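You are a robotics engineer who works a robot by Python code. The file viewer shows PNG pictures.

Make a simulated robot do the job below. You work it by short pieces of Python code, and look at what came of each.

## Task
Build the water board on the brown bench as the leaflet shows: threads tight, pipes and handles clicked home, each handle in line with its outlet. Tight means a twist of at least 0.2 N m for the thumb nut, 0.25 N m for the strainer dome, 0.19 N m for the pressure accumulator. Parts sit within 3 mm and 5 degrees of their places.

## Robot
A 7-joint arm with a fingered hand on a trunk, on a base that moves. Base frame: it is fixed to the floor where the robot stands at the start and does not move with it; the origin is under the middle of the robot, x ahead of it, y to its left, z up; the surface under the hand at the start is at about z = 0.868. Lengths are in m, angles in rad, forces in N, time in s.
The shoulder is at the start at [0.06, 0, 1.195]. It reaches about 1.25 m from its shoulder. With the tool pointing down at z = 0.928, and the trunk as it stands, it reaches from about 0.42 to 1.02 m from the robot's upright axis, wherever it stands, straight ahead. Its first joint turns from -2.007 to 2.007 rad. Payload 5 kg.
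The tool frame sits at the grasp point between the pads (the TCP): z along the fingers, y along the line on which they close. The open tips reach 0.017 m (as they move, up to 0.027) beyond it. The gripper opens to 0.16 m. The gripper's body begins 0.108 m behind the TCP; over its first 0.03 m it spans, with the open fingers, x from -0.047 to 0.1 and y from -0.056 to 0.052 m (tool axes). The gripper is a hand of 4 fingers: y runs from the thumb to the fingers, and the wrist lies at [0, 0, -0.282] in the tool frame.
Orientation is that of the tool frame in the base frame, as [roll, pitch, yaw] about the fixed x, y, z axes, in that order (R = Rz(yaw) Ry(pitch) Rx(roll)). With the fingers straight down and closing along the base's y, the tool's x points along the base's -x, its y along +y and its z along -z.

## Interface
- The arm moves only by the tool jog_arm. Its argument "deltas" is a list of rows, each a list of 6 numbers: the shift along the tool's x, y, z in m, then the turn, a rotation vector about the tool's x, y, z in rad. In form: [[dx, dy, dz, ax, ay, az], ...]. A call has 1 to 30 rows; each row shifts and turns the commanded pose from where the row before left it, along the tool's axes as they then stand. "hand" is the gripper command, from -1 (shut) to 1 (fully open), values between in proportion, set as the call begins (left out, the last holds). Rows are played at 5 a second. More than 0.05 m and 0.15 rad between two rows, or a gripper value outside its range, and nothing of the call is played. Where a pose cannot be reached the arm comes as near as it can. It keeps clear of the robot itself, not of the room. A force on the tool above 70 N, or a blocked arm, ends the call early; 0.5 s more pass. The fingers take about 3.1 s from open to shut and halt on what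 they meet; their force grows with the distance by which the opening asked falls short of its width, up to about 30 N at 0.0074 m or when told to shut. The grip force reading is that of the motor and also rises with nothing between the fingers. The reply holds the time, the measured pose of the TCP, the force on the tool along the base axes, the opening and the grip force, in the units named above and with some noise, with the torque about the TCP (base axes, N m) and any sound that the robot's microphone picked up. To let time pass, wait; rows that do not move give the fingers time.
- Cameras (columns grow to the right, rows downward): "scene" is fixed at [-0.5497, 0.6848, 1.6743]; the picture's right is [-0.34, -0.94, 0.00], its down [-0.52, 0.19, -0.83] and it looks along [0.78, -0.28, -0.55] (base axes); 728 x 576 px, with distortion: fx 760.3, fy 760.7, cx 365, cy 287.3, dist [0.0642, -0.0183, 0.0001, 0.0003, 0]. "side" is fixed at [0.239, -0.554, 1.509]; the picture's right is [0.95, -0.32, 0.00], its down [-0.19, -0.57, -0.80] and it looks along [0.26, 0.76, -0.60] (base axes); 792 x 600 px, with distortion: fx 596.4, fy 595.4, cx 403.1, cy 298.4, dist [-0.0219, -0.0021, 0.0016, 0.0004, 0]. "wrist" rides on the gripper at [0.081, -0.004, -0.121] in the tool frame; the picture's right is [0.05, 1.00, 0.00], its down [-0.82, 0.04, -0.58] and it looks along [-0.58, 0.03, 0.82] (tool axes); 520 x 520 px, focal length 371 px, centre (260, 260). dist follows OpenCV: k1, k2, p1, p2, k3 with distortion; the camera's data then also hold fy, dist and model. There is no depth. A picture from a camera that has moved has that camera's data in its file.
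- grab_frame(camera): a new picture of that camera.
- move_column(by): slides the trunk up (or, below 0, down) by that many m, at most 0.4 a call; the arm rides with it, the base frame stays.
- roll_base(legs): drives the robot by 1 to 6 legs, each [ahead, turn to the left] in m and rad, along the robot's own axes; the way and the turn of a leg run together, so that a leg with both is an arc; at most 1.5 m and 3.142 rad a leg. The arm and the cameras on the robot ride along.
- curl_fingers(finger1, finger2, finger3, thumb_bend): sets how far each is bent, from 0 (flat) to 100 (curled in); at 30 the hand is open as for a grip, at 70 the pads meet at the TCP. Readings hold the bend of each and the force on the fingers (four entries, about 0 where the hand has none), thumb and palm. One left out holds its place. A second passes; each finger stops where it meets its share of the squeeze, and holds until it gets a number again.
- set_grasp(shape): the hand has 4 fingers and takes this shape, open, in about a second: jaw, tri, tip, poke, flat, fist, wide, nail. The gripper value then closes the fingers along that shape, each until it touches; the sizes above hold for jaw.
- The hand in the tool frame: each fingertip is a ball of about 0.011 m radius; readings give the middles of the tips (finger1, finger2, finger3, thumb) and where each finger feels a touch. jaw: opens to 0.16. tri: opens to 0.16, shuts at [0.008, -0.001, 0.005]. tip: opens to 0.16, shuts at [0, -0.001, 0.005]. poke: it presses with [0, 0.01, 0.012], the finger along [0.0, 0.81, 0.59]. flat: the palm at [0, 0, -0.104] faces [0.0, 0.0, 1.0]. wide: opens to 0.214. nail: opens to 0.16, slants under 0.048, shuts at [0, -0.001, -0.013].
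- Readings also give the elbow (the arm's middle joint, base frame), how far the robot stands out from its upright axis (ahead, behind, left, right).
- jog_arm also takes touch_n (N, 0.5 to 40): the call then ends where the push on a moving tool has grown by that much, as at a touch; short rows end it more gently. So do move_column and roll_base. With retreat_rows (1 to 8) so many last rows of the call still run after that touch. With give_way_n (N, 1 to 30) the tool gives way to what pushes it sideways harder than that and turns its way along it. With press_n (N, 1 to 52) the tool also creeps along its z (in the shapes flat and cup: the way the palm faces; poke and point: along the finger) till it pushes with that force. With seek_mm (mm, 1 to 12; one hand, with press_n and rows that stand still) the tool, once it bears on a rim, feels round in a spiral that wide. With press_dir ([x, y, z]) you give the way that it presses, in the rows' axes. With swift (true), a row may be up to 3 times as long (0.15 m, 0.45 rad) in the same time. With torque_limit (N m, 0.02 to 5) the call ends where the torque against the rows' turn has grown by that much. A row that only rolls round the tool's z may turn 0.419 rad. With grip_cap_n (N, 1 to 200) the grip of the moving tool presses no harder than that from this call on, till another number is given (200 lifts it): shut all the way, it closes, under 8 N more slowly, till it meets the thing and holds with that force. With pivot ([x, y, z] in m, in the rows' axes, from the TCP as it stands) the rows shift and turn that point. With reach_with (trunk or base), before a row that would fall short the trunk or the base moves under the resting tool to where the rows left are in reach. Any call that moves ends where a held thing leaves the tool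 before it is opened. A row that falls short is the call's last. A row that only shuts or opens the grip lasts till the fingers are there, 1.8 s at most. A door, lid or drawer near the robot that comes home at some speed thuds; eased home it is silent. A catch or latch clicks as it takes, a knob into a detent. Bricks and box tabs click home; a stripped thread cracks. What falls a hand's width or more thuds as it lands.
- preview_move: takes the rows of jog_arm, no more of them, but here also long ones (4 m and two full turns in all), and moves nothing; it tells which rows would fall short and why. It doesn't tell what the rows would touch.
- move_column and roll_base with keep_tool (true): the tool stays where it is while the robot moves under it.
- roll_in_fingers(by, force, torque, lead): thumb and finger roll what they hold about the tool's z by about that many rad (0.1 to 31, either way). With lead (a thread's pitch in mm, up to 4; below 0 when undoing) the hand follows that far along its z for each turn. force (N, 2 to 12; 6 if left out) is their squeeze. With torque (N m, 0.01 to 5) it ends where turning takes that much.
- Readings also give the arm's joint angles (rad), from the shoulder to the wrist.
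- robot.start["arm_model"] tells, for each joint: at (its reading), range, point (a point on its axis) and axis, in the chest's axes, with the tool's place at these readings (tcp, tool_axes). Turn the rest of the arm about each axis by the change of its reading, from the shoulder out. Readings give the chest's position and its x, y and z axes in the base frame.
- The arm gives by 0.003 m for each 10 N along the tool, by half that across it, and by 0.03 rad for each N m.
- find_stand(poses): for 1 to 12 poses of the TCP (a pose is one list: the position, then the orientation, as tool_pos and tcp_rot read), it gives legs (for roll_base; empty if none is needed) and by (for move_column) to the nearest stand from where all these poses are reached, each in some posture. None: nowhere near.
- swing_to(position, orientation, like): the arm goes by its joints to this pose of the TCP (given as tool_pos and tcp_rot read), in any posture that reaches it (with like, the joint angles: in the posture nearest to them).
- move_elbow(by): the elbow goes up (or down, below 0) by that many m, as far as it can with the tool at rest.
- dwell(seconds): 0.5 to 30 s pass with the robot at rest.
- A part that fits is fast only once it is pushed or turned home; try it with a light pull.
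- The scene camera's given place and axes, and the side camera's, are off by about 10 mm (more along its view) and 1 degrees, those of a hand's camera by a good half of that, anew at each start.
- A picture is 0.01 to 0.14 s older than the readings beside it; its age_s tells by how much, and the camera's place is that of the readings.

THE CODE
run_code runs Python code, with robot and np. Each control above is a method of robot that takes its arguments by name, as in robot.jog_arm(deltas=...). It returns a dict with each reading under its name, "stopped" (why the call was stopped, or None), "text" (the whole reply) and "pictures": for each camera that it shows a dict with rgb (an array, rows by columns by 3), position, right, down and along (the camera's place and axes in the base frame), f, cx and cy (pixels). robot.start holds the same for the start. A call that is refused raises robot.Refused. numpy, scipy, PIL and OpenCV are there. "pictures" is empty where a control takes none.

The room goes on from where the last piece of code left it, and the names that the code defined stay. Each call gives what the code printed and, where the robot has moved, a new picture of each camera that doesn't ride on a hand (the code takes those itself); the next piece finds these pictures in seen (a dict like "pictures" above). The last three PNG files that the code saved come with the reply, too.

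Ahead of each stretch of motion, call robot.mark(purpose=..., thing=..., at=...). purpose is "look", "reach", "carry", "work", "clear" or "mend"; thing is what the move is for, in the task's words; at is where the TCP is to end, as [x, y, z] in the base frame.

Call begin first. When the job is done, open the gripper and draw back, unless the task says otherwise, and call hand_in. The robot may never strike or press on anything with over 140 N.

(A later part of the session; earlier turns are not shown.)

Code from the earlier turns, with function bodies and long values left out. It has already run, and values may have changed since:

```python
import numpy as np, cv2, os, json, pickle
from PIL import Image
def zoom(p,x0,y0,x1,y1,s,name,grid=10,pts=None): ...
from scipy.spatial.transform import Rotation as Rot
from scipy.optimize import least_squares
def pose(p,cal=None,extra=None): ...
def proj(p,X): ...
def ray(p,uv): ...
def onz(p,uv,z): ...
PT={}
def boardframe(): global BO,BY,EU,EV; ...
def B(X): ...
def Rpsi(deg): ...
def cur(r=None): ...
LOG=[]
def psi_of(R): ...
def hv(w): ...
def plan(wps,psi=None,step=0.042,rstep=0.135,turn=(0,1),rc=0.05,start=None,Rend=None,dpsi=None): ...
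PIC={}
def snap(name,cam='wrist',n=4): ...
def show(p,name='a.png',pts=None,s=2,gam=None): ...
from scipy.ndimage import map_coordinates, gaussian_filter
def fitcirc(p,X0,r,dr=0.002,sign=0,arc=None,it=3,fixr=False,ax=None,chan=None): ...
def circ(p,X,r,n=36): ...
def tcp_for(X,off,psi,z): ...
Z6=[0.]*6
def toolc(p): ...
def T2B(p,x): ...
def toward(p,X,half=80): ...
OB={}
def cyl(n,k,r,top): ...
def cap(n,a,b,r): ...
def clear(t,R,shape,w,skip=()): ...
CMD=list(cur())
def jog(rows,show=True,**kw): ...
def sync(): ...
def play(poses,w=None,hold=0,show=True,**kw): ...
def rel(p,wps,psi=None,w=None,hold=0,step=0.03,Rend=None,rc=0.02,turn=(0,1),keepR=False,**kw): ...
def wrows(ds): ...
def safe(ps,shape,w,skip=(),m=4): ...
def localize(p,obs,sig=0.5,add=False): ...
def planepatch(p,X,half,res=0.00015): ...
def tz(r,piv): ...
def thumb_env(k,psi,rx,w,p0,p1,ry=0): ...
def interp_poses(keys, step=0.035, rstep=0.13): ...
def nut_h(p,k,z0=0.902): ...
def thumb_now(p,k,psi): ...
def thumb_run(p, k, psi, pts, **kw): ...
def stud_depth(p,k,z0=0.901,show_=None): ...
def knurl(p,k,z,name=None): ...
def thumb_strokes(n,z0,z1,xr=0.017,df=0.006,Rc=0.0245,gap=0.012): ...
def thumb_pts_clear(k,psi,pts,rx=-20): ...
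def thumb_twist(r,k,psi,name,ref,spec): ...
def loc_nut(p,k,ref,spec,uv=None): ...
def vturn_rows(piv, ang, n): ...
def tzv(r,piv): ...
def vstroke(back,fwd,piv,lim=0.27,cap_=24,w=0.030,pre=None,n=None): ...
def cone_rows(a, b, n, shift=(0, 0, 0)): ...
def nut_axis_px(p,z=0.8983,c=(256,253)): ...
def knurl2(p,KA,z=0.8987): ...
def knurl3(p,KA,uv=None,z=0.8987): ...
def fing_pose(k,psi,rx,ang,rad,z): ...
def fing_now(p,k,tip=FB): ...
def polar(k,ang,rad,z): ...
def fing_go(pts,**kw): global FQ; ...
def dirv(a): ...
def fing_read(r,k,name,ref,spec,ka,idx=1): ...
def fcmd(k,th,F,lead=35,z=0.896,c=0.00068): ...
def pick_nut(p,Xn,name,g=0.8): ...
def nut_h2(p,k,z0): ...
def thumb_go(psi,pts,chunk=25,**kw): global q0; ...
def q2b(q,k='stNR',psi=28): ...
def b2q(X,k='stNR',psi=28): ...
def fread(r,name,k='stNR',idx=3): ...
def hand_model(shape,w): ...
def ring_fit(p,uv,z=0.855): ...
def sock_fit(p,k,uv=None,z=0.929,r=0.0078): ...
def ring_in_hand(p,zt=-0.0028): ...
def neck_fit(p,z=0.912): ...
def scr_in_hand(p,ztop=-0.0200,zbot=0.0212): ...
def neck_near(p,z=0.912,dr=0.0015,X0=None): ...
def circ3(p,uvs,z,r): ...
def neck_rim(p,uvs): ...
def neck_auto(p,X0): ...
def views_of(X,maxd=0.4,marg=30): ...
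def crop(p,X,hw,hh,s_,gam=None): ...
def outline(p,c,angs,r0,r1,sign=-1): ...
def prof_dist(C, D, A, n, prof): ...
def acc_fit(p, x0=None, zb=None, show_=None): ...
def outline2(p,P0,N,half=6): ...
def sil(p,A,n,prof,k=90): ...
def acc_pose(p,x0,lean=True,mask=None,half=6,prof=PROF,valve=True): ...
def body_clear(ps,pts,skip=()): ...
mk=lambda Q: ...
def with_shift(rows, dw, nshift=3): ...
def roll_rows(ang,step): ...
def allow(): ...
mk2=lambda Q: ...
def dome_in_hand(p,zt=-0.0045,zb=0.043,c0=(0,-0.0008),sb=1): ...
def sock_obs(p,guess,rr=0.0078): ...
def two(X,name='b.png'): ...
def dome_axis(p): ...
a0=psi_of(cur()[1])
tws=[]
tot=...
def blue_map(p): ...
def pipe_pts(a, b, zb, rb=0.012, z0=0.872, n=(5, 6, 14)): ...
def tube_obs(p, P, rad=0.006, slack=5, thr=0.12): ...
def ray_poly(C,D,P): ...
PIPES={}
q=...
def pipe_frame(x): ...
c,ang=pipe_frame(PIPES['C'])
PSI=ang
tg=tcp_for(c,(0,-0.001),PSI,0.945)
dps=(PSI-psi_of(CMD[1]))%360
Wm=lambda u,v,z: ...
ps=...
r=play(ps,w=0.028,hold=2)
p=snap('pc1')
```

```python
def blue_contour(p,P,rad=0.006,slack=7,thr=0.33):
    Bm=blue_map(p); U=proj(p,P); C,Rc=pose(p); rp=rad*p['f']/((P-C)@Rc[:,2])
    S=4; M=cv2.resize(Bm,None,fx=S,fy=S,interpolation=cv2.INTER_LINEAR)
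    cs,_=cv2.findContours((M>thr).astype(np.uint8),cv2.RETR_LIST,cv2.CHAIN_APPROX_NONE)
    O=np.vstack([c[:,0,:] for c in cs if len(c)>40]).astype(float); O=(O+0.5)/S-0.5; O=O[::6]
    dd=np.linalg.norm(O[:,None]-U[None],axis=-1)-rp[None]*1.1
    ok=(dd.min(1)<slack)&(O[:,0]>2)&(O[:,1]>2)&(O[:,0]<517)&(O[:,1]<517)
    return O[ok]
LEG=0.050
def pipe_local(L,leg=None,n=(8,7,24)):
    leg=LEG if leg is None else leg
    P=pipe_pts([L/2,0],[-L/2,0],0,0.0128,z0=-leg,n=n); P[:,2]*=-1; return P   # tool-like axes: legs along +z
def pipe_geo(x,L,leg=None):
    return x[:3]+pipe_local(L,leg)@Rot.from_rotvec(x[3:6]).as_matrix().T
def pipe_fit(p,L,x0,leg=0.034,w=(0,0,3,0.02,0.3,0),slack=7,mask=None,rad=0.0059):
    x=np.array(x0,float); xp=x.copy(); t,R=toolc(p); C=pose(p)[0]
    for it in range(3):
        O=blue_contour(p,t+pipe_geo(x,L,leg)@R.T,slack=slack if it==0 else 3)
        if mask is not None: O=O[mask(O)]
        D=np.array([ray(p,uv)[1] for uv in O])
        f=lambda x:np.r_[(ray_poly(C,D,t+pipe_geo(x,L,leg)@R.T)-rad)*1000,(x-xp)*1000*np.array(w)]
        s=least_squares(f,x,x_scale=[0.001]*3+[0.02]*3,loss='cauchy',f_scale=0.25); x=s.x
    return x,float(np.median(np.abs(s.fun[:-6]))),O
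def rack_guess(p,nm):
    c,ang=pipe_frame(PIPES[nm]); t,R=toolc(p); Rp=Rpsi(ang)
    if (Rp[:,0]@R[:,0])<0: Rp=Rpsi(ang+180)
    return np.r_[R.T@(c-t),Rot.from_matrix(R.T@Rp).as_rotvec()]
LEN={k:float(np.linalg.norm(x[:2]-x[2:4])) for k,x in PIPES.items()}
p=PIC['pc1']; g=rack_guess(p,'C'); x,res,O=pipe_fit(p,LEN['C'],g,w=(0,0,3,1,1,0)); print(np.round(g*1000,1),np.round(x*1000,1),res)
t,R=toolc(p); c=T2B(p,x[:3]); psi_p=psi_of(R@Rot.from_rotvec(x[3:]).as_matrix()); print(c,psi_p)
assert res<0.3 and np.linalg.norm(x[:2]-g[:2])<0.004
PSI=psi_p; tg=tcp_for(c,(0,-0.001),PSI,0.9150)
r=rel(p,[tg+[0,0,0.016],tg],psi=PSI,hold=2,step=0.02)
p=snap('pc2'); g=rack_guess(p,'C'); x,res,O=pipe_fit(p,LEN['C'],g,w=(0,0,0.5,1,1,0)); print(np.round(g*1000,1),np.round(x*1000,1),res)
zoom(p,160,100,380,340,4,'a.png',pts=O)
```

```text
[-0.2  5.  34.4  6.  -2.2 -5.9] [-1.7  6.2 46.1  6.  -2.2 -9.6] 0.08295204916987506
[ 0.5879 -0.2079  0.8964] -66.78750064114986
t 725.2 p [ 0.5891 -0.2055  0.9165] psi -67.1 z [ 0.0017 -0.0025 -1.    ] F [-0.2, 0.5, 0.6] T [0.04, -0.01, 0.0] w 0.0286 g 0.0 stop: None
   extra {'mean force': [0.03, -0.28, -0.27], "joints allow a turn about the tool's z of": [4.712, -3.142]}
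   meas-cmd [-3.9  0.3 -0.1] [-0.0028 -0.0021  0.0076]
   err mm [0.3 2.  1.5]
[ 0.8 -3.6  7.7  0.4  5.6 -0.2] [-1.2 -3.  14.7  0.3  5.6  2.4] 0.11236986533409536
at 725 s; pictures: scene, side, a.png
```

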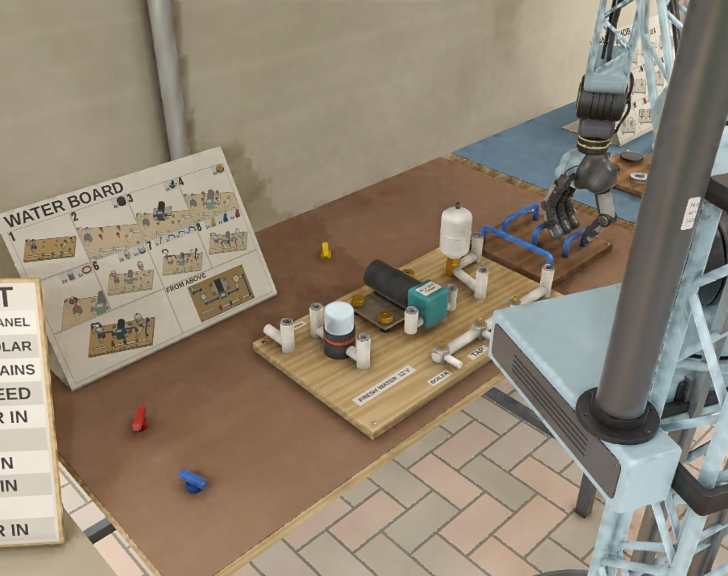

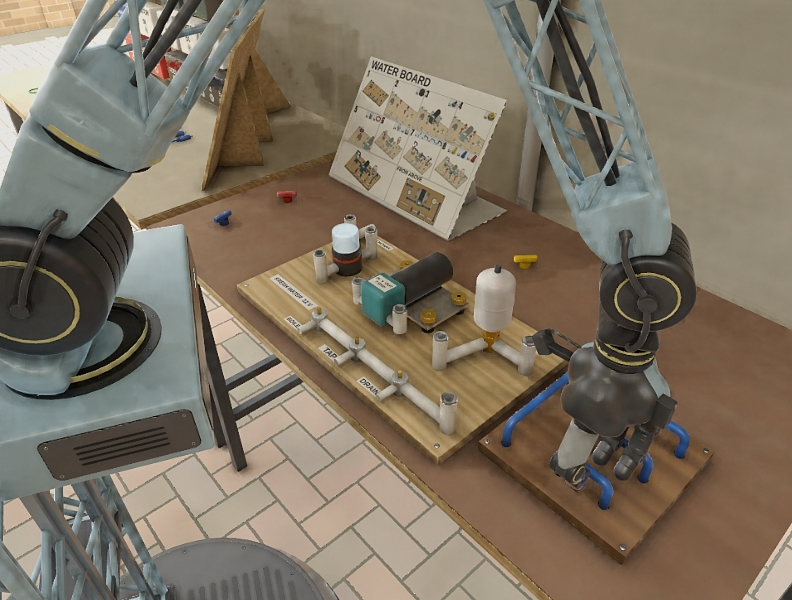

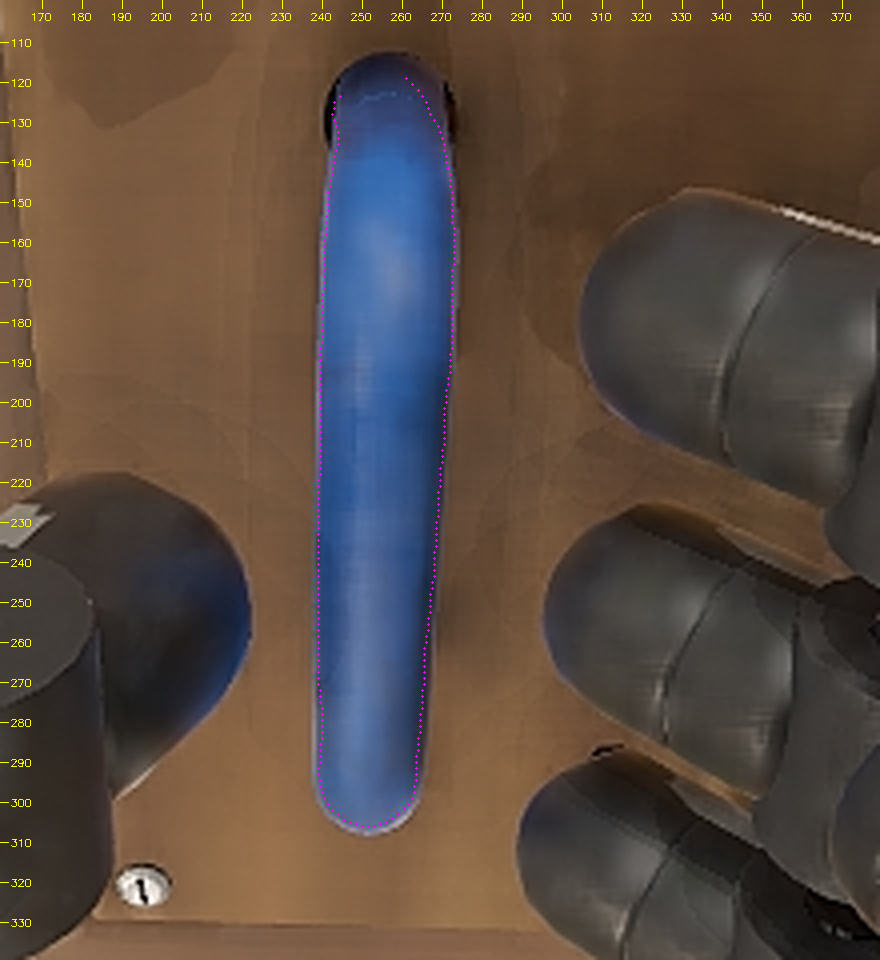

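```python
from scipy.ndimage import distance_transform_edt
def tube_sil(p,P,rad=0.006,step=5):
    S=4; C,Rc=pose(p); Pd=np.vstack([np.linspace(a,b,6,endpoint=False) for a,b in zip(P[:-1],P[1:])]+[P[-1:]])
    M=np.zeros((520*S,520*S),np.uint8); th=np.linspace(0,2*np.pi,24,endpoint=False)
    for X in Pd:
        d=(X-C)/np.linalg.norm(X-C); e1=np.cross(d,[1,0.2,0]); e1/=np.linalg.norm(e1); e2=np.cross(d,e1)
        U=proj(p,X+rad*(np.cos(th)[:,None]*e1+np.sin(th)[:,None]*e2)); cv2.fillConvexPoly(M,np.round((U+0.5)*S-0.5).astype(np.int32),1)
    cs,_=cv2.findContours(M,cv2.RETR_LIST,cv2.CHAIN_APPROX_NONE); Q=[];N=[]
    for c in cs:
        c=(c[:,0,:].astype(float)+0.5)/S-0.5
        if len(c)<60: continue
        T=np.roll(c,-10,0)-np.roll(c,10,0); n=np.c_[T[:,1],-T[:,0]]; n/=np.linalg.norm(n,axis=1)[:,None]+1e-9
        Q.append(c[::step*S]); N.append(n[::step*S])
    Q=np.vstack(Q);N=np.vstack(N); ok=(Q.min(1)>5)&(Q.max(1)<514); return Q[ok],N[ok]
def edge_pts(p,Q,N,half):
    img=gaussian_filter(p['rgb'].astype(np.float32),(0.6,0.6,0)); Bm=blue_map(p); out=[]
    for a,n in zip(Q,N):
        s=np.arange(-half,half+0.01,0.2); x=a[0]+s*n[0]; y=a[1]+s*n[1]
        V=np.stack([map_coordinates(img[...,c],[y,x],order=1,mode='nearest') for c in range(3)],-1); b=map_coordinates(Bm,[y,x],order=1,mode='nearest')
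        g=np.linalg.norm(np.gradient(gaussian_filter(V,(2,0)),axis=0),axis=1); j=g.argmax()
        bi=[map_coordinates(Bm,[[y[j]+k*n[1]],[x[j]+k*n[0]]],order=1,mode='nearest')[0] for k in (-3.5,3.5)]
        if 0<j<len(s)-1 and max(bi)>0.15 and abs(bi[0]-bi[1])>0.3 and g[j]>1.2: out.append((x[j],y[j]))
    return np.array(out)
def pipe_fit(p,L,x0,leg=0.034,w=(0,0,3,0.02,0.3,0),half=6,mask=None,rad=0.006):
    x=np.array(x0,float); xp=x.copy(); t,R=toolc(p); C=pose(p)[0]
    for it in range(3):
        Q,N=tube_sil(p,t+pipe_geo(x,L,leg)@R.T,rad,step=3)
        if mask is not None: k=mask(Q); Q,N=Q[k],N[k]
        O=edge_pts(p,Q,N,half if it==0 else 2.6); D=np.array([ray(p,uv)[1] for uv in O])
        def f(x):
            e=(ray_poly(C,D,t+pipe_geo(x,L,leg)@R.T)-rad)*1000/0.25
            return np.r_[np.sign(e)*np.sqrt(np.log1p(e*e)),(x-xp)*1000*np.array(w)]
        s=least_squares(f,x,x_scale=[0.001]*3+[0.02]*3); x=s.x
    return x,float(np.median(np.abs(ray_poly(C,D,t+pipe_geo(x,L,leg)@R.T)-rad))*1000),O
for k in ('pc1','pc2'):
    p=PIC[k]; g=rack_guess(p,'C'); x,res,O=pipe_fit(p,LEN['C'],g,leg=0.037,w=(0,0,4,1,1,0)); print(np.round(g*1000,1),np.round(x*1000,1),res,len(O))
zoom(p,160,100,380,340,4,'a.png',pts=O)
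```

```text
[-0.2  5.  34.4  6.  -2.2 -5.9] [  1.6   5.5  34.8   5.9  -2.2 -15. ] 0.22645460993912098 118
[ 0.8 -3.6  7.7  0.4  5.6 -0.2] [ 3.4 -2.9  7.9  0.6  5.6 -3.2] 0.17663698303451747 134
at 725 s; pictures: a.png
```

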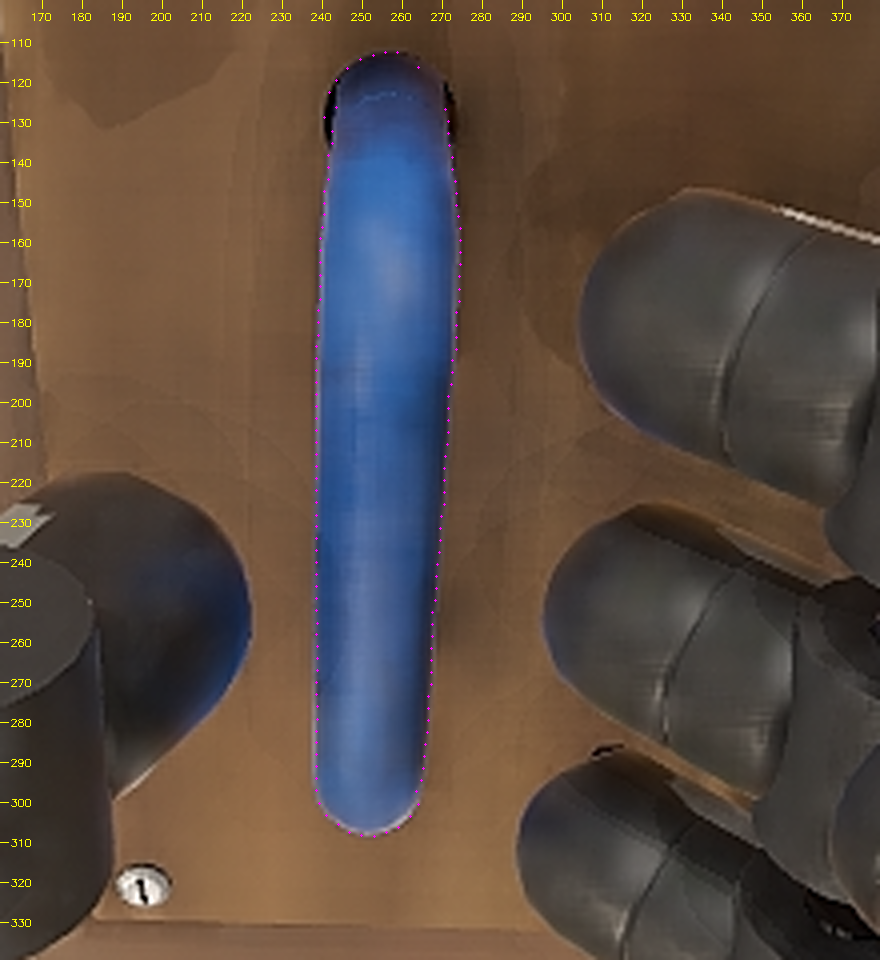

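```python
x,res,O=pipe_fit(p,LEN['C'],g,leg=0.037,w=(0,0,0.7,1,1,0)); print(np.round(x*1000,1),res)
dz=float(np.clip(x[2]-0.007,0,0.002)); dxy=np.array([x[0]*0.8,(x[1]+0.001)*0.8])
r=jog([[dxy[0],dxy[1],dz,0,0,0]]+[Z6]*2)
p=snap('pc3'); x,res,O=pipe_fit(p,LEN['C'],[0,-0.001,0.007,0,0,0],leg=0.037,w=(0,0,0.7,1,1,0)); print(np.round(x*1000,1),res)
assert abs(x[1]+0.001)<0.0018
r=jog([Z6]*5,hand=-1,grip_cap_n=12)
print(r['fingertips'],r.get('touch'),r['finger forces'])
p=snap('pc4'); zoom(p,160,100,380,340,4,'a.png')
```

```text
[ 0.7 -2.9 10.7  0.   5.6 -4.2] 0.12763093557335586
t 725.9 p [ 0.5889 -0.2051  0.915 ] psi -67.1 z [ 0.0013 -0.0016 -1.    ] F [-0.3, -0.2, 0.0] T [-0.01, -0.02, -0.04] w 0.0286 g 0.0 stop: None
   extra {'mean force': [0.16, 0.14, -0.15], "joints allow a turn about the tool's z of": [4.712, -3.142]}
   meas-cmd [-1.5  0.7  0.4] [-0.0021 -0.0006  0.0067]
[ 1.5 -2.2  7.4 -0.  -0.  -3.7] 0.13580498727144796
t 727.8 p [ 0.5889 -0.2053  0.9151] psi -67.1 z [ 0.0017 -0.0025 -1.    ] F [0.5, 0.2, 1.7] T [-0.02, -0.04, 0.02] w 0.0079 g 12.1 stop: None
   extra {'mean force': [0.18, 0.1, 0.4], 'touch': [[0.0279, 0.0048, 0.0078], [0.0008, 0.0055, 0.0067], [-0.0267, 0.005, 0.0086], [0.0, -0.0066, 0.0059]], "joints allow a turn about the tool's z of": [4.712, -3.142]}
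   meas-cmd [-1.1  0.3  0.4] [-0.0016 -0.0014  0.005 ]
[[0.0306, 0.0125, 0.0064], [-0.0001, 0.0135, 0.0064], [-0.03, 0.0124, 0.006], [-0.0005, -0.0157, 0.0034]] [[0.0279, 0.0048, 0.0078], [0.0008, 0.0055, 0.0067], [-0.0267, 0.005, 0.0086], [0.0, -0.0066, 0.0059]] [2.8, 3.7, 2.7, 0.1, 9.1, 0.0]
at 728 s; pictures: scene, side, a.png
```

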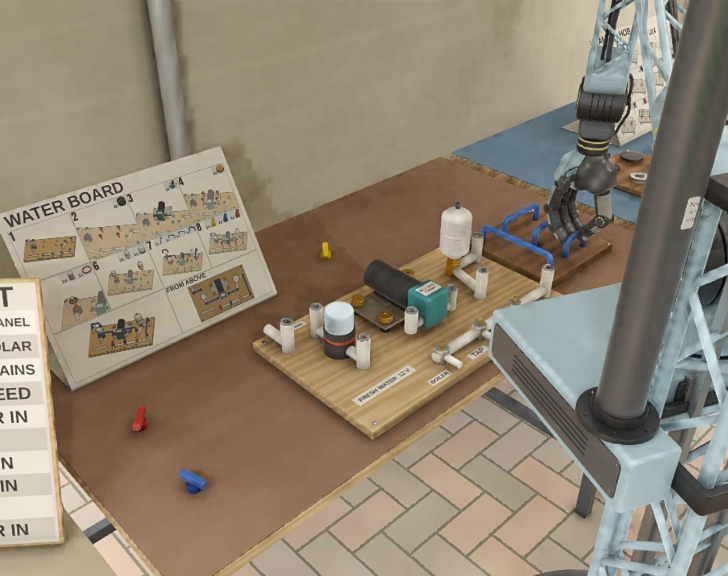

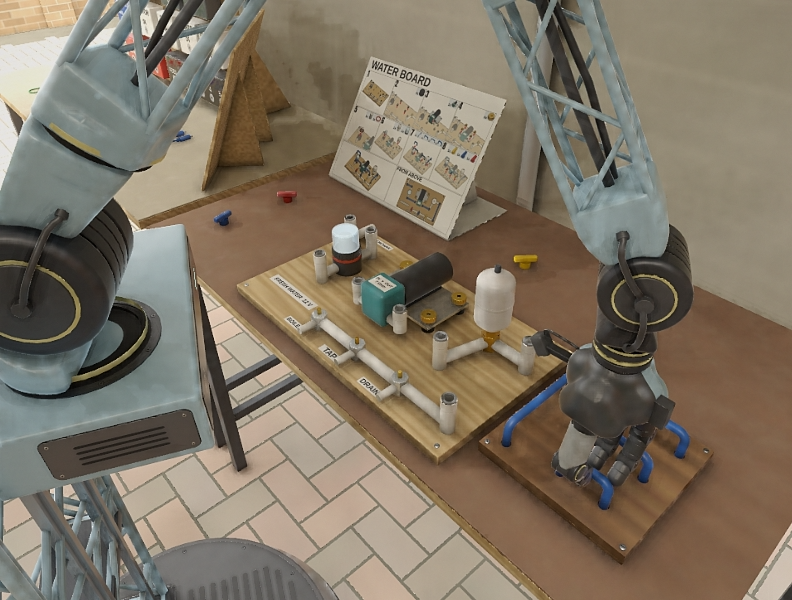

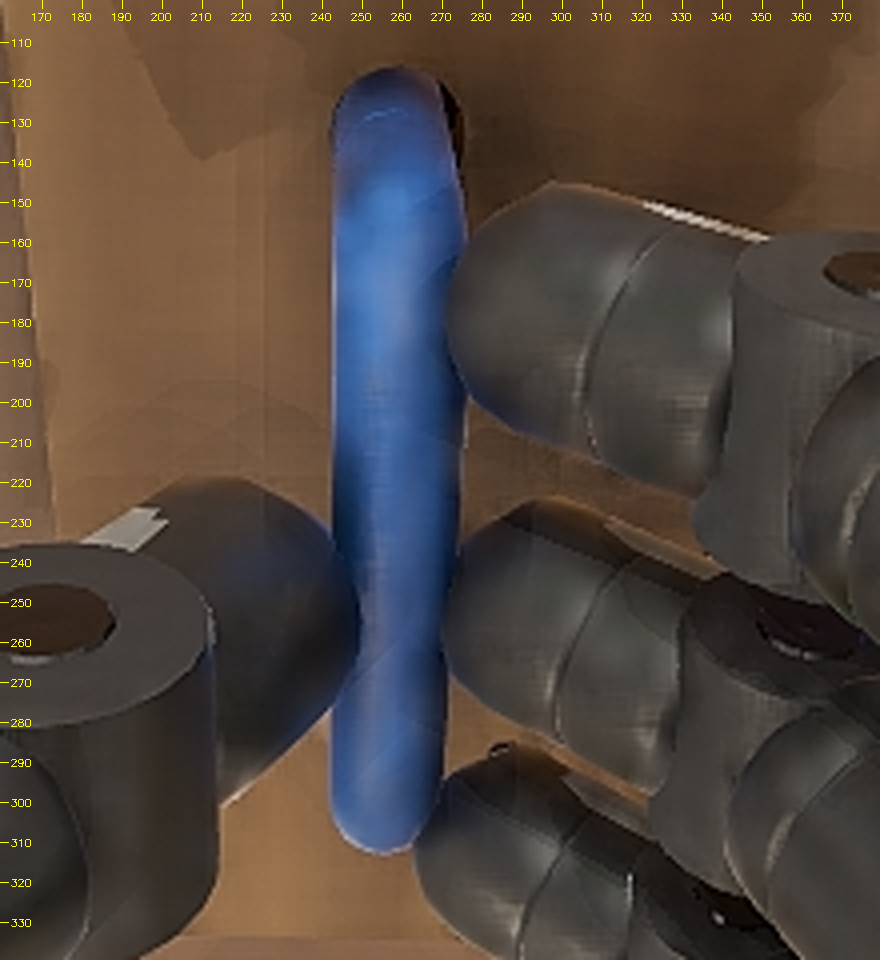

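```python
for k in ('pipeC','leg1C','leg2C'): OB.pop(k,None)
mid=(PT['sTank']+PT['sStrIn'])/2
robot.mark(purpose='carry',thing='short pipe (tank to strainer)',at=[float(mid[0]),float(mid[1]),0.968])
sync()
r=jog(wrows([(0,0,0.004),(0,0,0.008),(0,0,0.012),(0,0,0.022),(0,0,0.018)])+[Z6])
print(r['fingertips'],r.get('touch'),r['finger forces'])
p=snap('pc5'); d=snap('dp','side',5); s=snap('sp','scene',5)
x,res,O=pipe_fit(p,LEN['C'],[0,-0.0005,0.0075,0,0,0],leg=0.048,w=(0,0,2,0.01,0.1,0)); print(np.round(x*1000,1),res)
zoom(p,160,80,380,340,4,'a.png',pts=O)
P=T2B(p,[0,0,0])+pipe_geo(x,LEN['C'],0.05)@toolc(p)[1].T
u=proj(d,P.mean(0)); u2=proj(s,P.mean(0))
Image.fromarray(np.hstack([zoom(d,u[0]-50,u[1]-45,u[0]+50,u[1]+55,7,None,pts=proj(d,P))[:690,:690],zoom(s,u2[0]-35,u2[1]-35,u2[0]+35,u2[1]+35,10,None,pts=proj(s,P))[:690,:690]])).save('b.png')
```

```text
t 729.3 p [ 0.5869 -0.2063  0.9778] psi -67.0 z [-0.0038 -0.0027 -1.    ] F [-0.3, -0.3, 0.1] T [-0.01, -0.02, 0.01] w 0.0085 g 12.7 stop: None
   extra {'touch': [[0.0287, 0.0055, 0.0082], [0.0002, 0.0055, 0.0071], [-0.0272, 0.0047, 0.0083], [0.0002, -0.0059, 0.0065]], "joints allow a turn about the tool's z of": [4.712, -3.142]}
   meas-cmd [-2.  -1.  -1.3] [ 0.0052  0.002  -0.003 ]
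[[0.0306, 0.0125, 0.0064], [-0.0001, 0.0135, 0.0064], [-0.03, 0.0124, 0.006], [-0.0005, -0.0157, 0.0034]] [[0.0287, 0.0055, 0.0082], [0.0002, 0.0055, 0.0071], [-0.0272, 0.0047, 0.0083], [0.0002, -0.0059, 0.0065]] [2.7, 3.8, 2.6, 0.1, 9.3, 0.0]
[  1.4  -1.3   8.   38.9   5.  -15.8] 0.1185922715003741
at 729 s; pictures: scene, side, a.png, b.png
```

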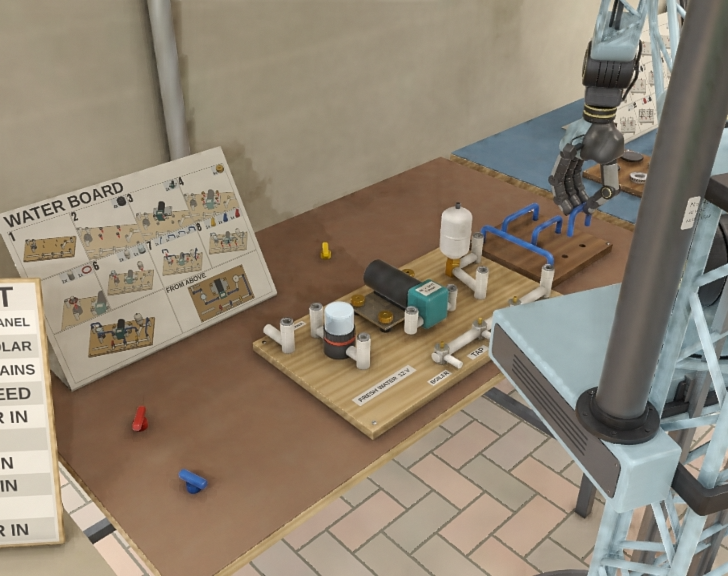

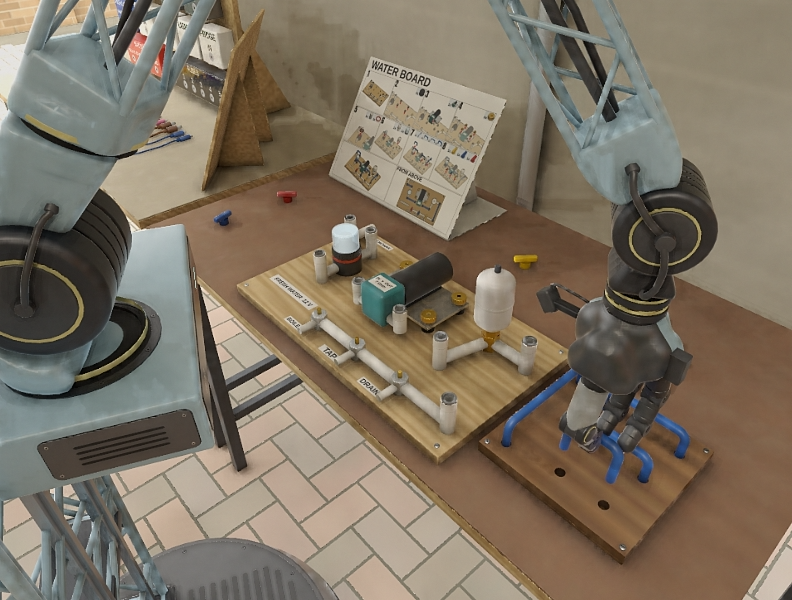

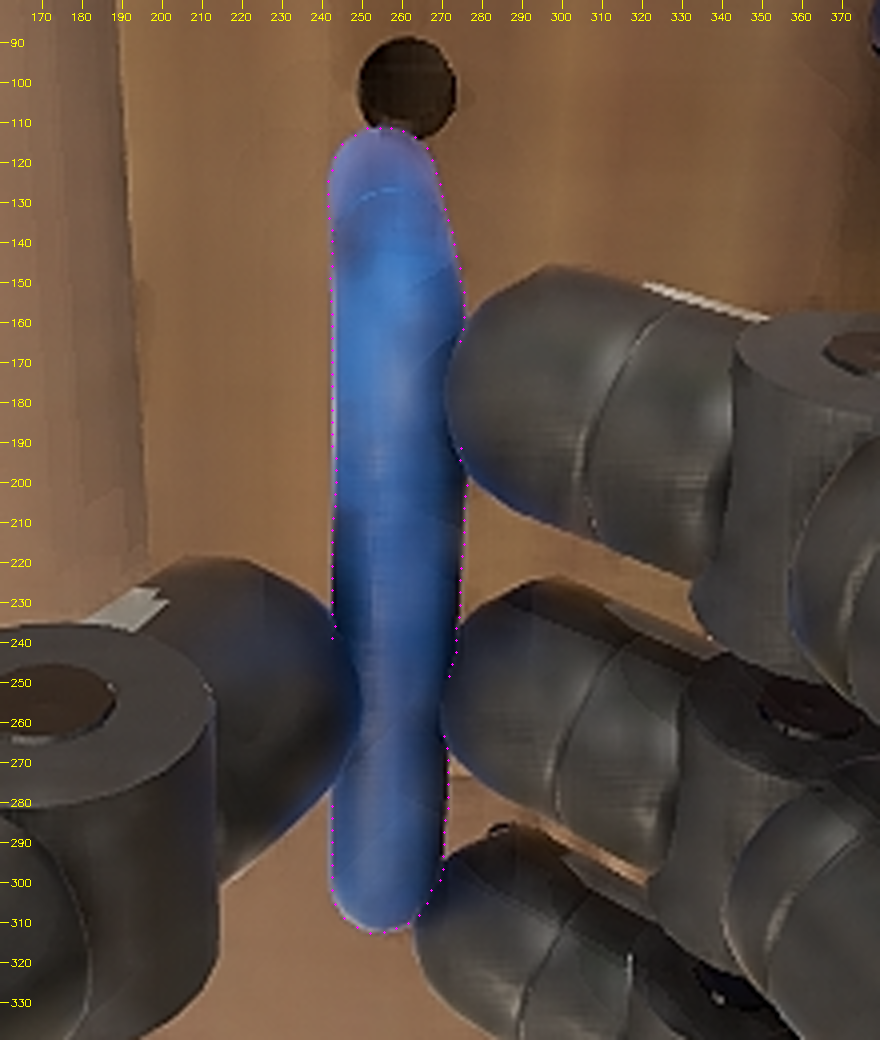

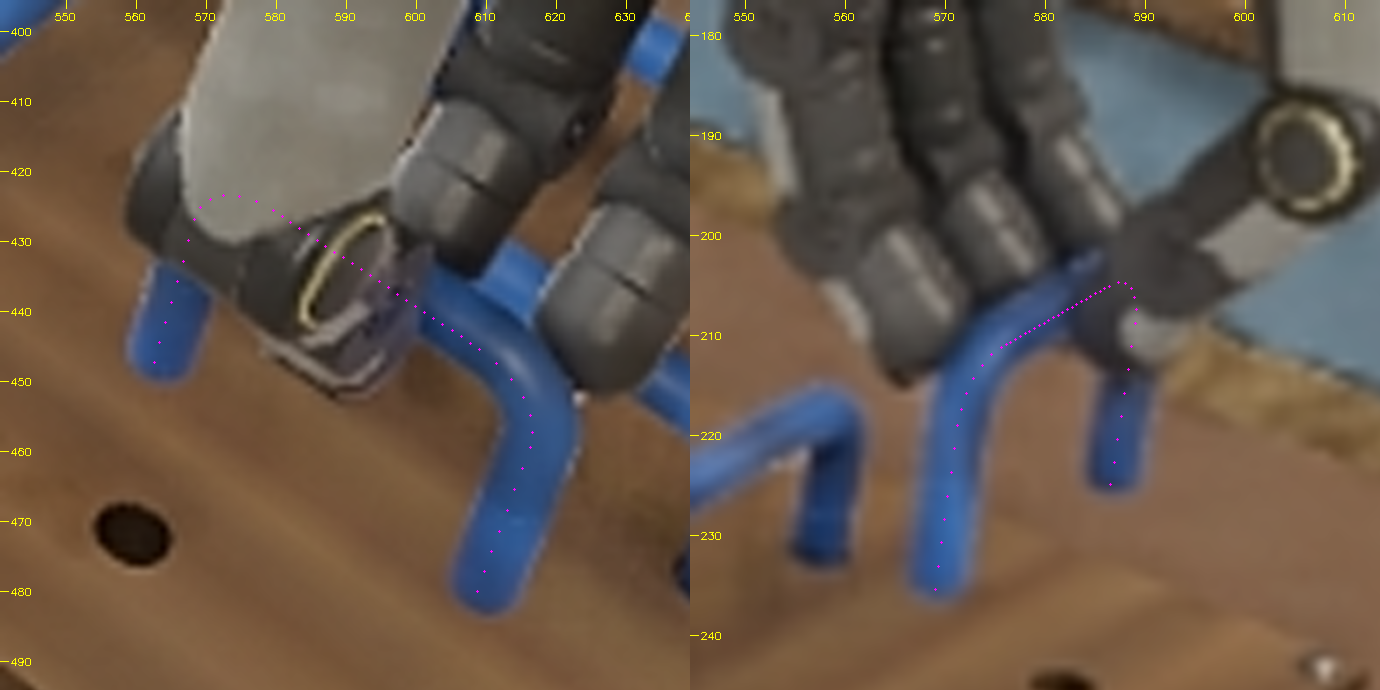

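```python
LEG=0.0488
def pipe_target(xh,kn,kf,gap):
    # tool pose that stands the held pipe upright over the sockets kn (camera side) and kf
    a,b_=PT[kn],PT[kf]; e=b_-a; ps_=np.degrees(np.arctan2(e[1],e[0]))
    Rg=Rpsi(ps_)@Rot.from_rotvec(xh[3:]).as_matrix().T
    c=np.r_[(a[:2]+b_[:2])/2,0.929+gap+LEG]; return c-Rg@xh[:3],Rg
def pipe_body(xh,L): return [tuple(q)+(0.0062,) for q in pipe_geo(xh,L,LEG-0.005)[::2]]+[tuple(pipe_geo(xh,L,LEG-0.005)[-1])+(0.0062,)]
XH=x.copy()
tg,Rg=pipe_target(XH,'sTank','sStrIn',0.008); PSI=psi_of(Rg); tilt=Rot.from_matrix(Rpsi(PSI).T@Rg).as_rotvec()
sync(); t0=CMD[0].copy()
ps=plan([Wm(370,-55,1.028),Wm(165,-50,1.03),Wm(-150,70,1.03),tg+[0,0,0.03],tg],PSI,start=tuple(CMD),step=0.045,rc=0.04,Rend=tilt)
safe(ps,'jaw',0.012); bc=body_clear(ps,pipe_body(XH,LEN['C'])); print(bc)
assert min(bc[:-1])[0]>6
r=play(ps,hold=2)
print(r['fingertips'],r['finger forces'])
p=snap('pc6'); show(p,'a.png')
```

```text
clearance (33.3, 'dome')
[(56.8, 'pipeL'), (53.0, 'pipeL'), (58.0, 'pipeL'), (57.2, 'pipeL'), (60.9, 'sMan'), (49.5, 'sAccIn'), (45.1, 'sAccIn'), (42.9, 'sAccIn'), (28.1, 'head'), (25.0, 'head'), (25.4, 'head'), (28.7, 'motor'), (32.8, 'dome'), (21.1, 'dome'), (29.3, 'dome'), (27.6, 'sStrIn'), (6.8, 'sStrIn')]
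t 733.4 p [0.4789 0.4185 0.9953] psi -67.9 z [ 0.037   0.014  -0.9992] F [0.3, 0.0, -0.2] T [-0.04, -0.01, -0.01] w 0.0086 g 12.0 stop: None
   extra {'mean force': [-0.18, 0.46, -0.35], 'touch': [[0.0286, 0.0045, 0.0071], [-0.0008, 0.0049, 0.007], [-0.0268, 0.0041, 0.0074], [-0.0006, -0.0053, 0.0064]], "joints allow a turn about the tool's z of": [3.491, -4.363]}
   meas-cmd [ 2.2 -0.3  1.5] [-0.0007  0.0037 -0.0012]
   err mm [ 2.2 -0.3  1.5] rows 17
[[0.0306, 0.0125, 0.0064], [-0.0001, 0.0135, 0.0064], [-0.03, 0.0124, 0.006], [-0.0005, -0.0157, 0.0034]] [2.5, 4.1, 2.3, 0.0, 9.1, 0.0]
at 733 s; pictures: scene, side, a.png
```

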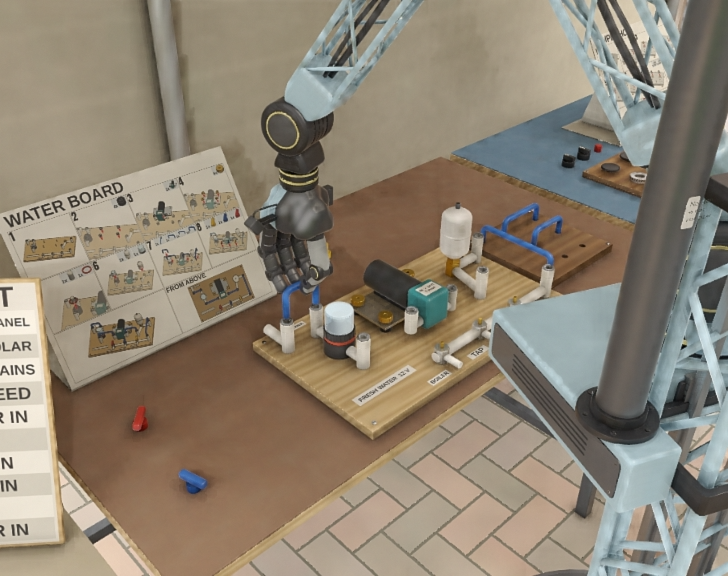

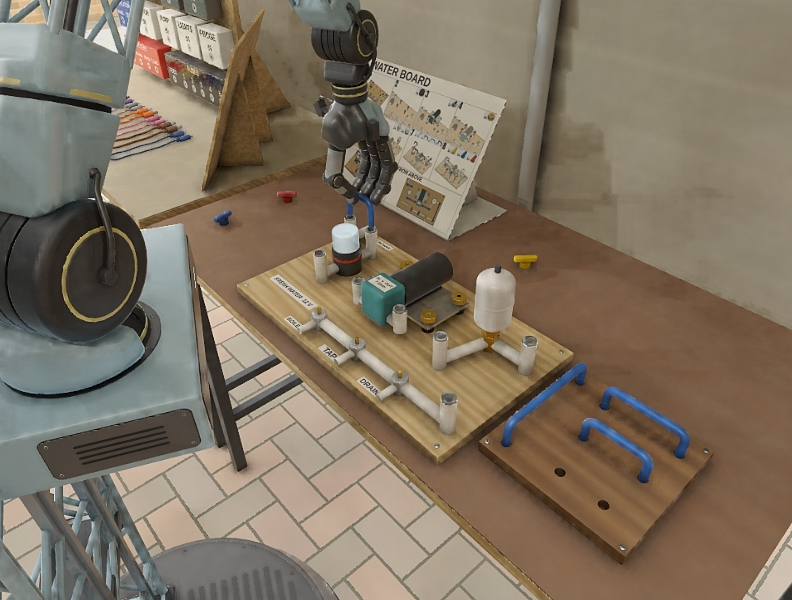

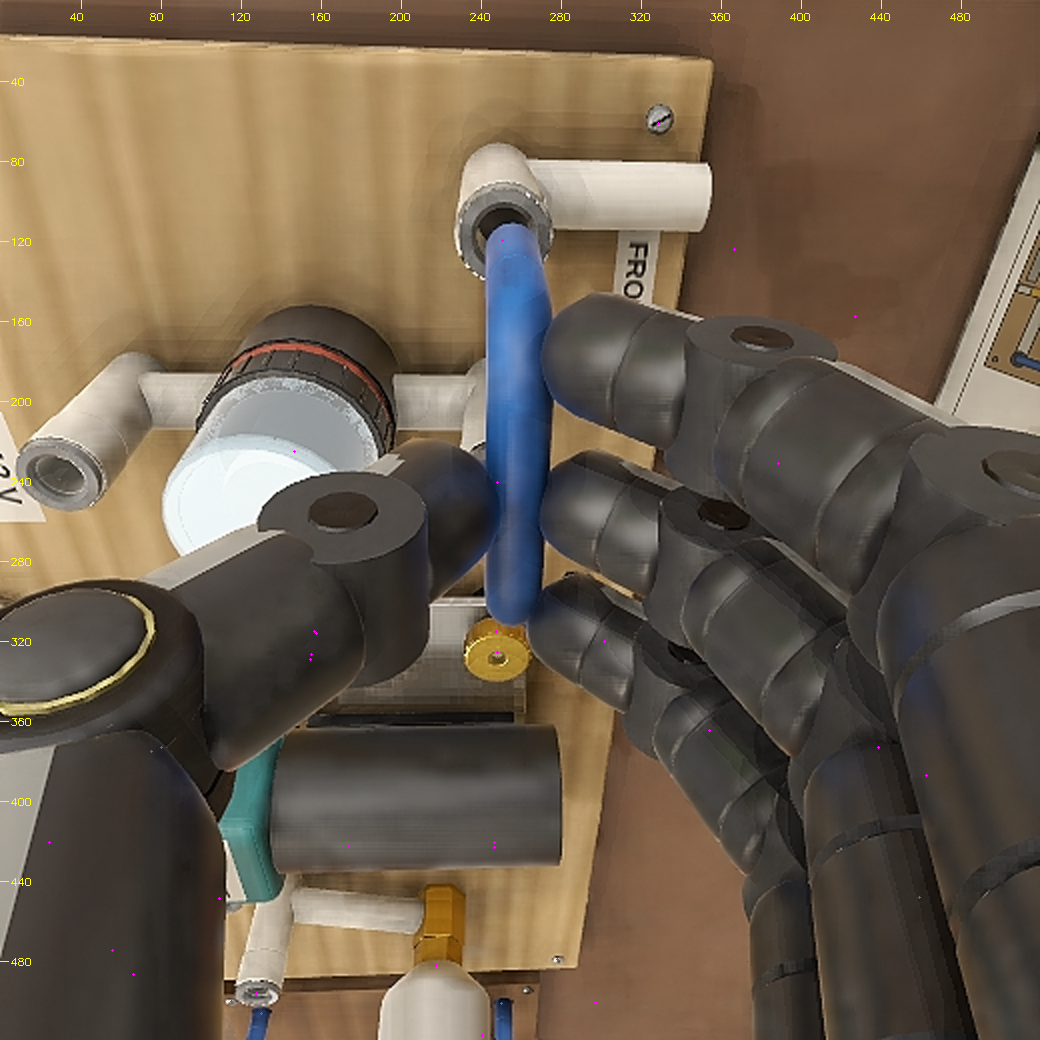

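```python
def blob_c(p,uv,r=5,sign=1):
    g=p['rgb'].astype(np.float32); x0,y0=int(round(uv[0])),int(round(uv[1])); R_=int(r*1.8)+1
    P=g[max(0,y0-R_):y0+R_+1,max(0,x0-R_):x0+R_+1]; v=(P[...,2]/(P.sum(-1)+20)); v=np.clip(v-np.median(v),0,None); v=(v>v.max()*0.45).astype(float)
    from scipy.ndimage import binary_fill_holes,binary_closing
    v=binary_fill_holes(binary_closing(v)); yy,xx=np.nonzero(v); return (xx.mean()+max(0,x0-R_),yy.mean()+max(0,y0-R_))
def sock_c(p,k,uv=None,arc=None,dr=0.0012):
    X0=onz(p,uv,PT[k][2]) if uv is not None else PT[k]
    X,r_,res,E=fitcirc(p,X0,0.0074,dr=dr,sign=0,it=3,fixr=True,arc=arc); return tuple(proj(p,X)),res,E
def pipe_err(p,xh,L,kn,kf):
    P=pipe_geo(xh,L); en=PT[kn]-T2B(p,P[0]); ef=PT[kf]-T2B(p,P[-1]); t,R=toolc(p); ax=R@Rot.from_rotvec(xh[3:]).as_matrix()[:,2]
    print('near err',np.round(en*1000,1),'far err',np.round(ef*1000,1),'leg axis',np.round(ax,3)); return en,ef
p=PIC['pc6']; a=toward(p,PT['sTank'],0)[0]
ob={}; 
ob['sTank'],r1,E1=sock_c(p,'sTank',(252,117),arc=(a-110,a+110))
ob['sStrOut'],r2,E2=sock_c(p,'sStrOut',(29.5,237))
ob['bFL']=blob_c(p,(329.5,59.5),7); ob['bFR']=blob_c(p,(279,479.5),3); ob['tFL']=(248.6,329); ob['sAccOut']=(129,496.3)
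print(ob,r1,r2); localize(p,ob)
mkp=lambda Q:(Q[:,1]<160)|((Q[:,0]<255)&(Q[:,1]<225))|(Q[:,1]>275)&(Q[:,0]<262)|((Q[:,1]>205)&(Q[:,1]<235))
x,res,O=pipe_fit(p,LEN['C'],XH,leg=0.048,w=(0.5,0,2,0.01,0.1,0),half=3,mask=mkp); print(np.round(x*1000,1),res)
en,ef=pipe_err(p,XH,LEN['C'],'sTank','sStrIn')
zoom(p,215,60,300,160,9,'a.png',pts=np.r_[E1,O,circ(p,PT['sTank'],0.0105)])
```

```text
{'sTank': (np.float64(251.60695455704362), np.float64(117.64318283717134)), 'sStrOut': (np.float64(31.016706948630855), np.float64(237.27895473446446)), 'bFL': (np.float64(329.0314960629921), np.float64(58.78740157480315)), 'bFR': (np.float64(278.6), np.float64(479.8)), 'tFL': (248.6, 329), 'sAccOut': (129, 496.3)} 8.786192357618803e-05 0.00028886394817652025
extra [-0.3  0.8 -0.2 -0.5 -0.7 -1.7] res [-0.   0.2 -0.8 -0.1  0.4  0.8 -0.4 -1.9 -0.2 -2.4 90.3 32.6]
[  1.   -1.3   7.7  35.1  14.  -17.2] 0.0819572399159722
near err [-1.6  0.2 -9.5] far err [-1.7 -0.3 -9.2] leg axis [-0.001  0.003 -1.   ]
at 733 s; pictures: a.png
```

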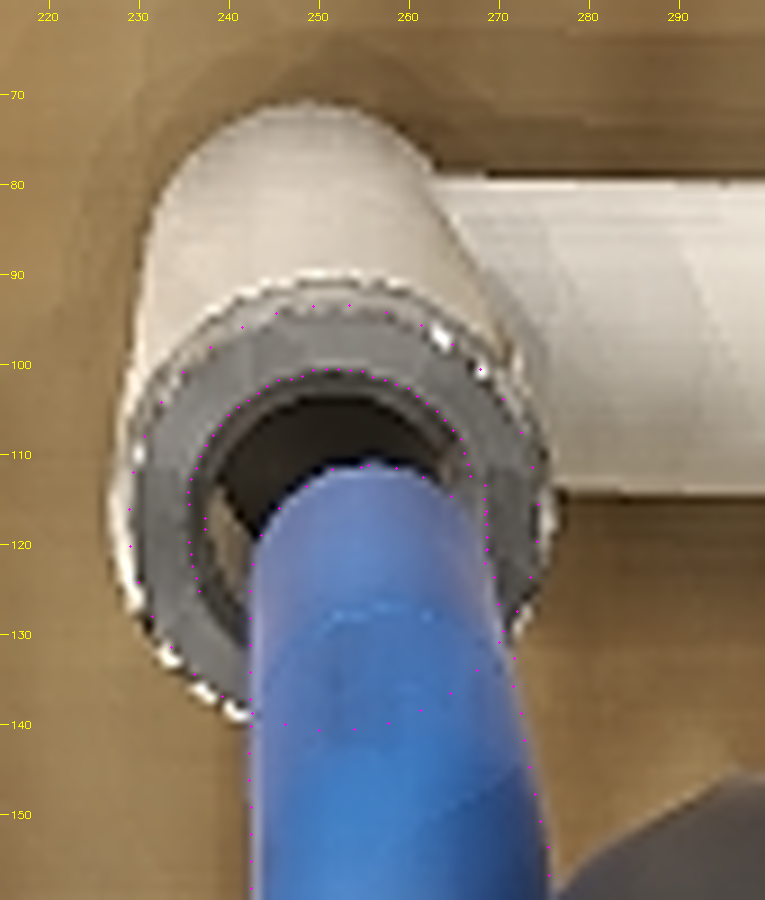

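```python
ob['sAccIn']=ob.pop('sAccOut'); localize(p,ob); en,ef=pipe_err(p,XH,LEN['C'],'sTank','sStrIn')
def pipe_step(en,ef,L,kn,kf,gap,gain=0.9):
    e=(PT[kn]-PT[kf])[:2]; e/=np.linalg.norm(e); n=np.array([-e[1],e[0]]); dyaw=((en-ef)[:2]@n)/L
    d=np.r_[(en+ef)[:2]/2*gain,(en[2]+ef[2])/2+gap]; R=CMD[1]
    rows=[np.r_[R.T@d*f,R.T@np.array([0,0,dyaw*gain])*f] for f in (0.65,0.35)]; return rows
sync(); r=jog(pipe_step(en,ef,LEN['C'],'sTank','sStrIn',0.003)+[Z6]*2)
def reloc(p,ref,socks,blobs,others=(),search=0.005):
    ob={}
    q=dict(p); q.pop('extra',None)
    # coarse: the nearest socket by template, then circles
    for k,arc in socks.items():
        A=planepatch(ref,PT[k],0.011); Bq=planepatch(q,PT[k],0.011+search); cc=cv2.matchTemplate(Bq,A,cv2.TM_CCOEFF_NORMED); _,mx,_,loc=cv2.minMaxLoc(cc)
        d=(np.array(loc)-(np.array(cc.shape[::-1])-1)/2)*0.00015; uv=proj(q,PT[k]+np.r_[d,0]); a=toward(q,PT[k],0)[0]
        ob[k],res,E=sock_c(q,k,uv,arc=None if arc is None else (a-arc,a+arc),dr=0.0011)
    for k,r_ in blobs.items(): ob[k]=blob_c(q,proj(q,PT[k]),r_)
    for k,h in dict(others).items():
        A=planepatch(ref,PT[k],h); Bq=planepatch(q,PT[k],h+search); cc=cv2.matchTemplate(Bq,A,cv2.TM_CCOEFF_NORMED); _,mx,_,loc=cv2.minMaxLoc(cc)
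        if mx>0.6: ob[k]=tuple(proj(q,PT[k]+np.r_[(np.array(loc)-(np.array(cc.shape[::-1])-1)/2)*0.00015,0]))
    localize(p,ob); return ob
p=snap('pc7'); ob=reloc(p,PIC['pc6'],{'sTank':105},{'bFL':7,'bFR':3},{'tFL':0.009,'sStrOut':0.009,'sAccIn':0.011})
en,ef=pipe_err(p,XH,LEN['C'],'sTank','sStrIn')
zoom(p,215,60,300,160,9,'a.png',pts=np.r_[circ(p,PT['sTank'],0.0074)])
```

```text
extra [-0.3  1.4  0.2  2.7 -1.7  0.5] res [ 0.1  0.  -0.8  0.5  0.4  0.8  0.5 -0.6  0.3 -1.8 -0.7 -0.1]
near err [-1.6  0.3 -9.3] far err [-1.6 -0.2 -8.8] leg axis [-0.002  0.006 -1.   ]
t 734.2 p [0.4769 0.4173 0.9899] psi -67.8 z [ 0.0398  0.0152 -0.9991] F [-0.9, -0.3, -0.4] T [0.0, -0.01, 0.02] w 0.0086 g 12.4 stop: None
   extra {'mean force': [0.25, -0.51, -0.33], 'touch': [[0.0278, 0.0045, 0.0077], [0.0003, 0.0046, 0.0069], [-0.0273, 0.0043, 0.0079], [0.0001, -0.0061, 0.006]], "joints allow a turn about the tool's z of": [3.491, -4.363]}
   meas-cmd [-0.6 -1.3  0.7] [-0.003   0.0001 -0.0031]
extra [ 0.2  0.3 -0.7  3.2  0.5 -1.3] res [-0.  -0.3  0.4  0.3  0.5 -0.6 -0.3 -0.  -0.3  0.4]
near err [-0.1  1.5 -4.4] far err [-0.1  1.  -3.9] leg axis [ 0.     0.007 -1.   ]
at 734 s; pictures: scene, side, a.png
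```

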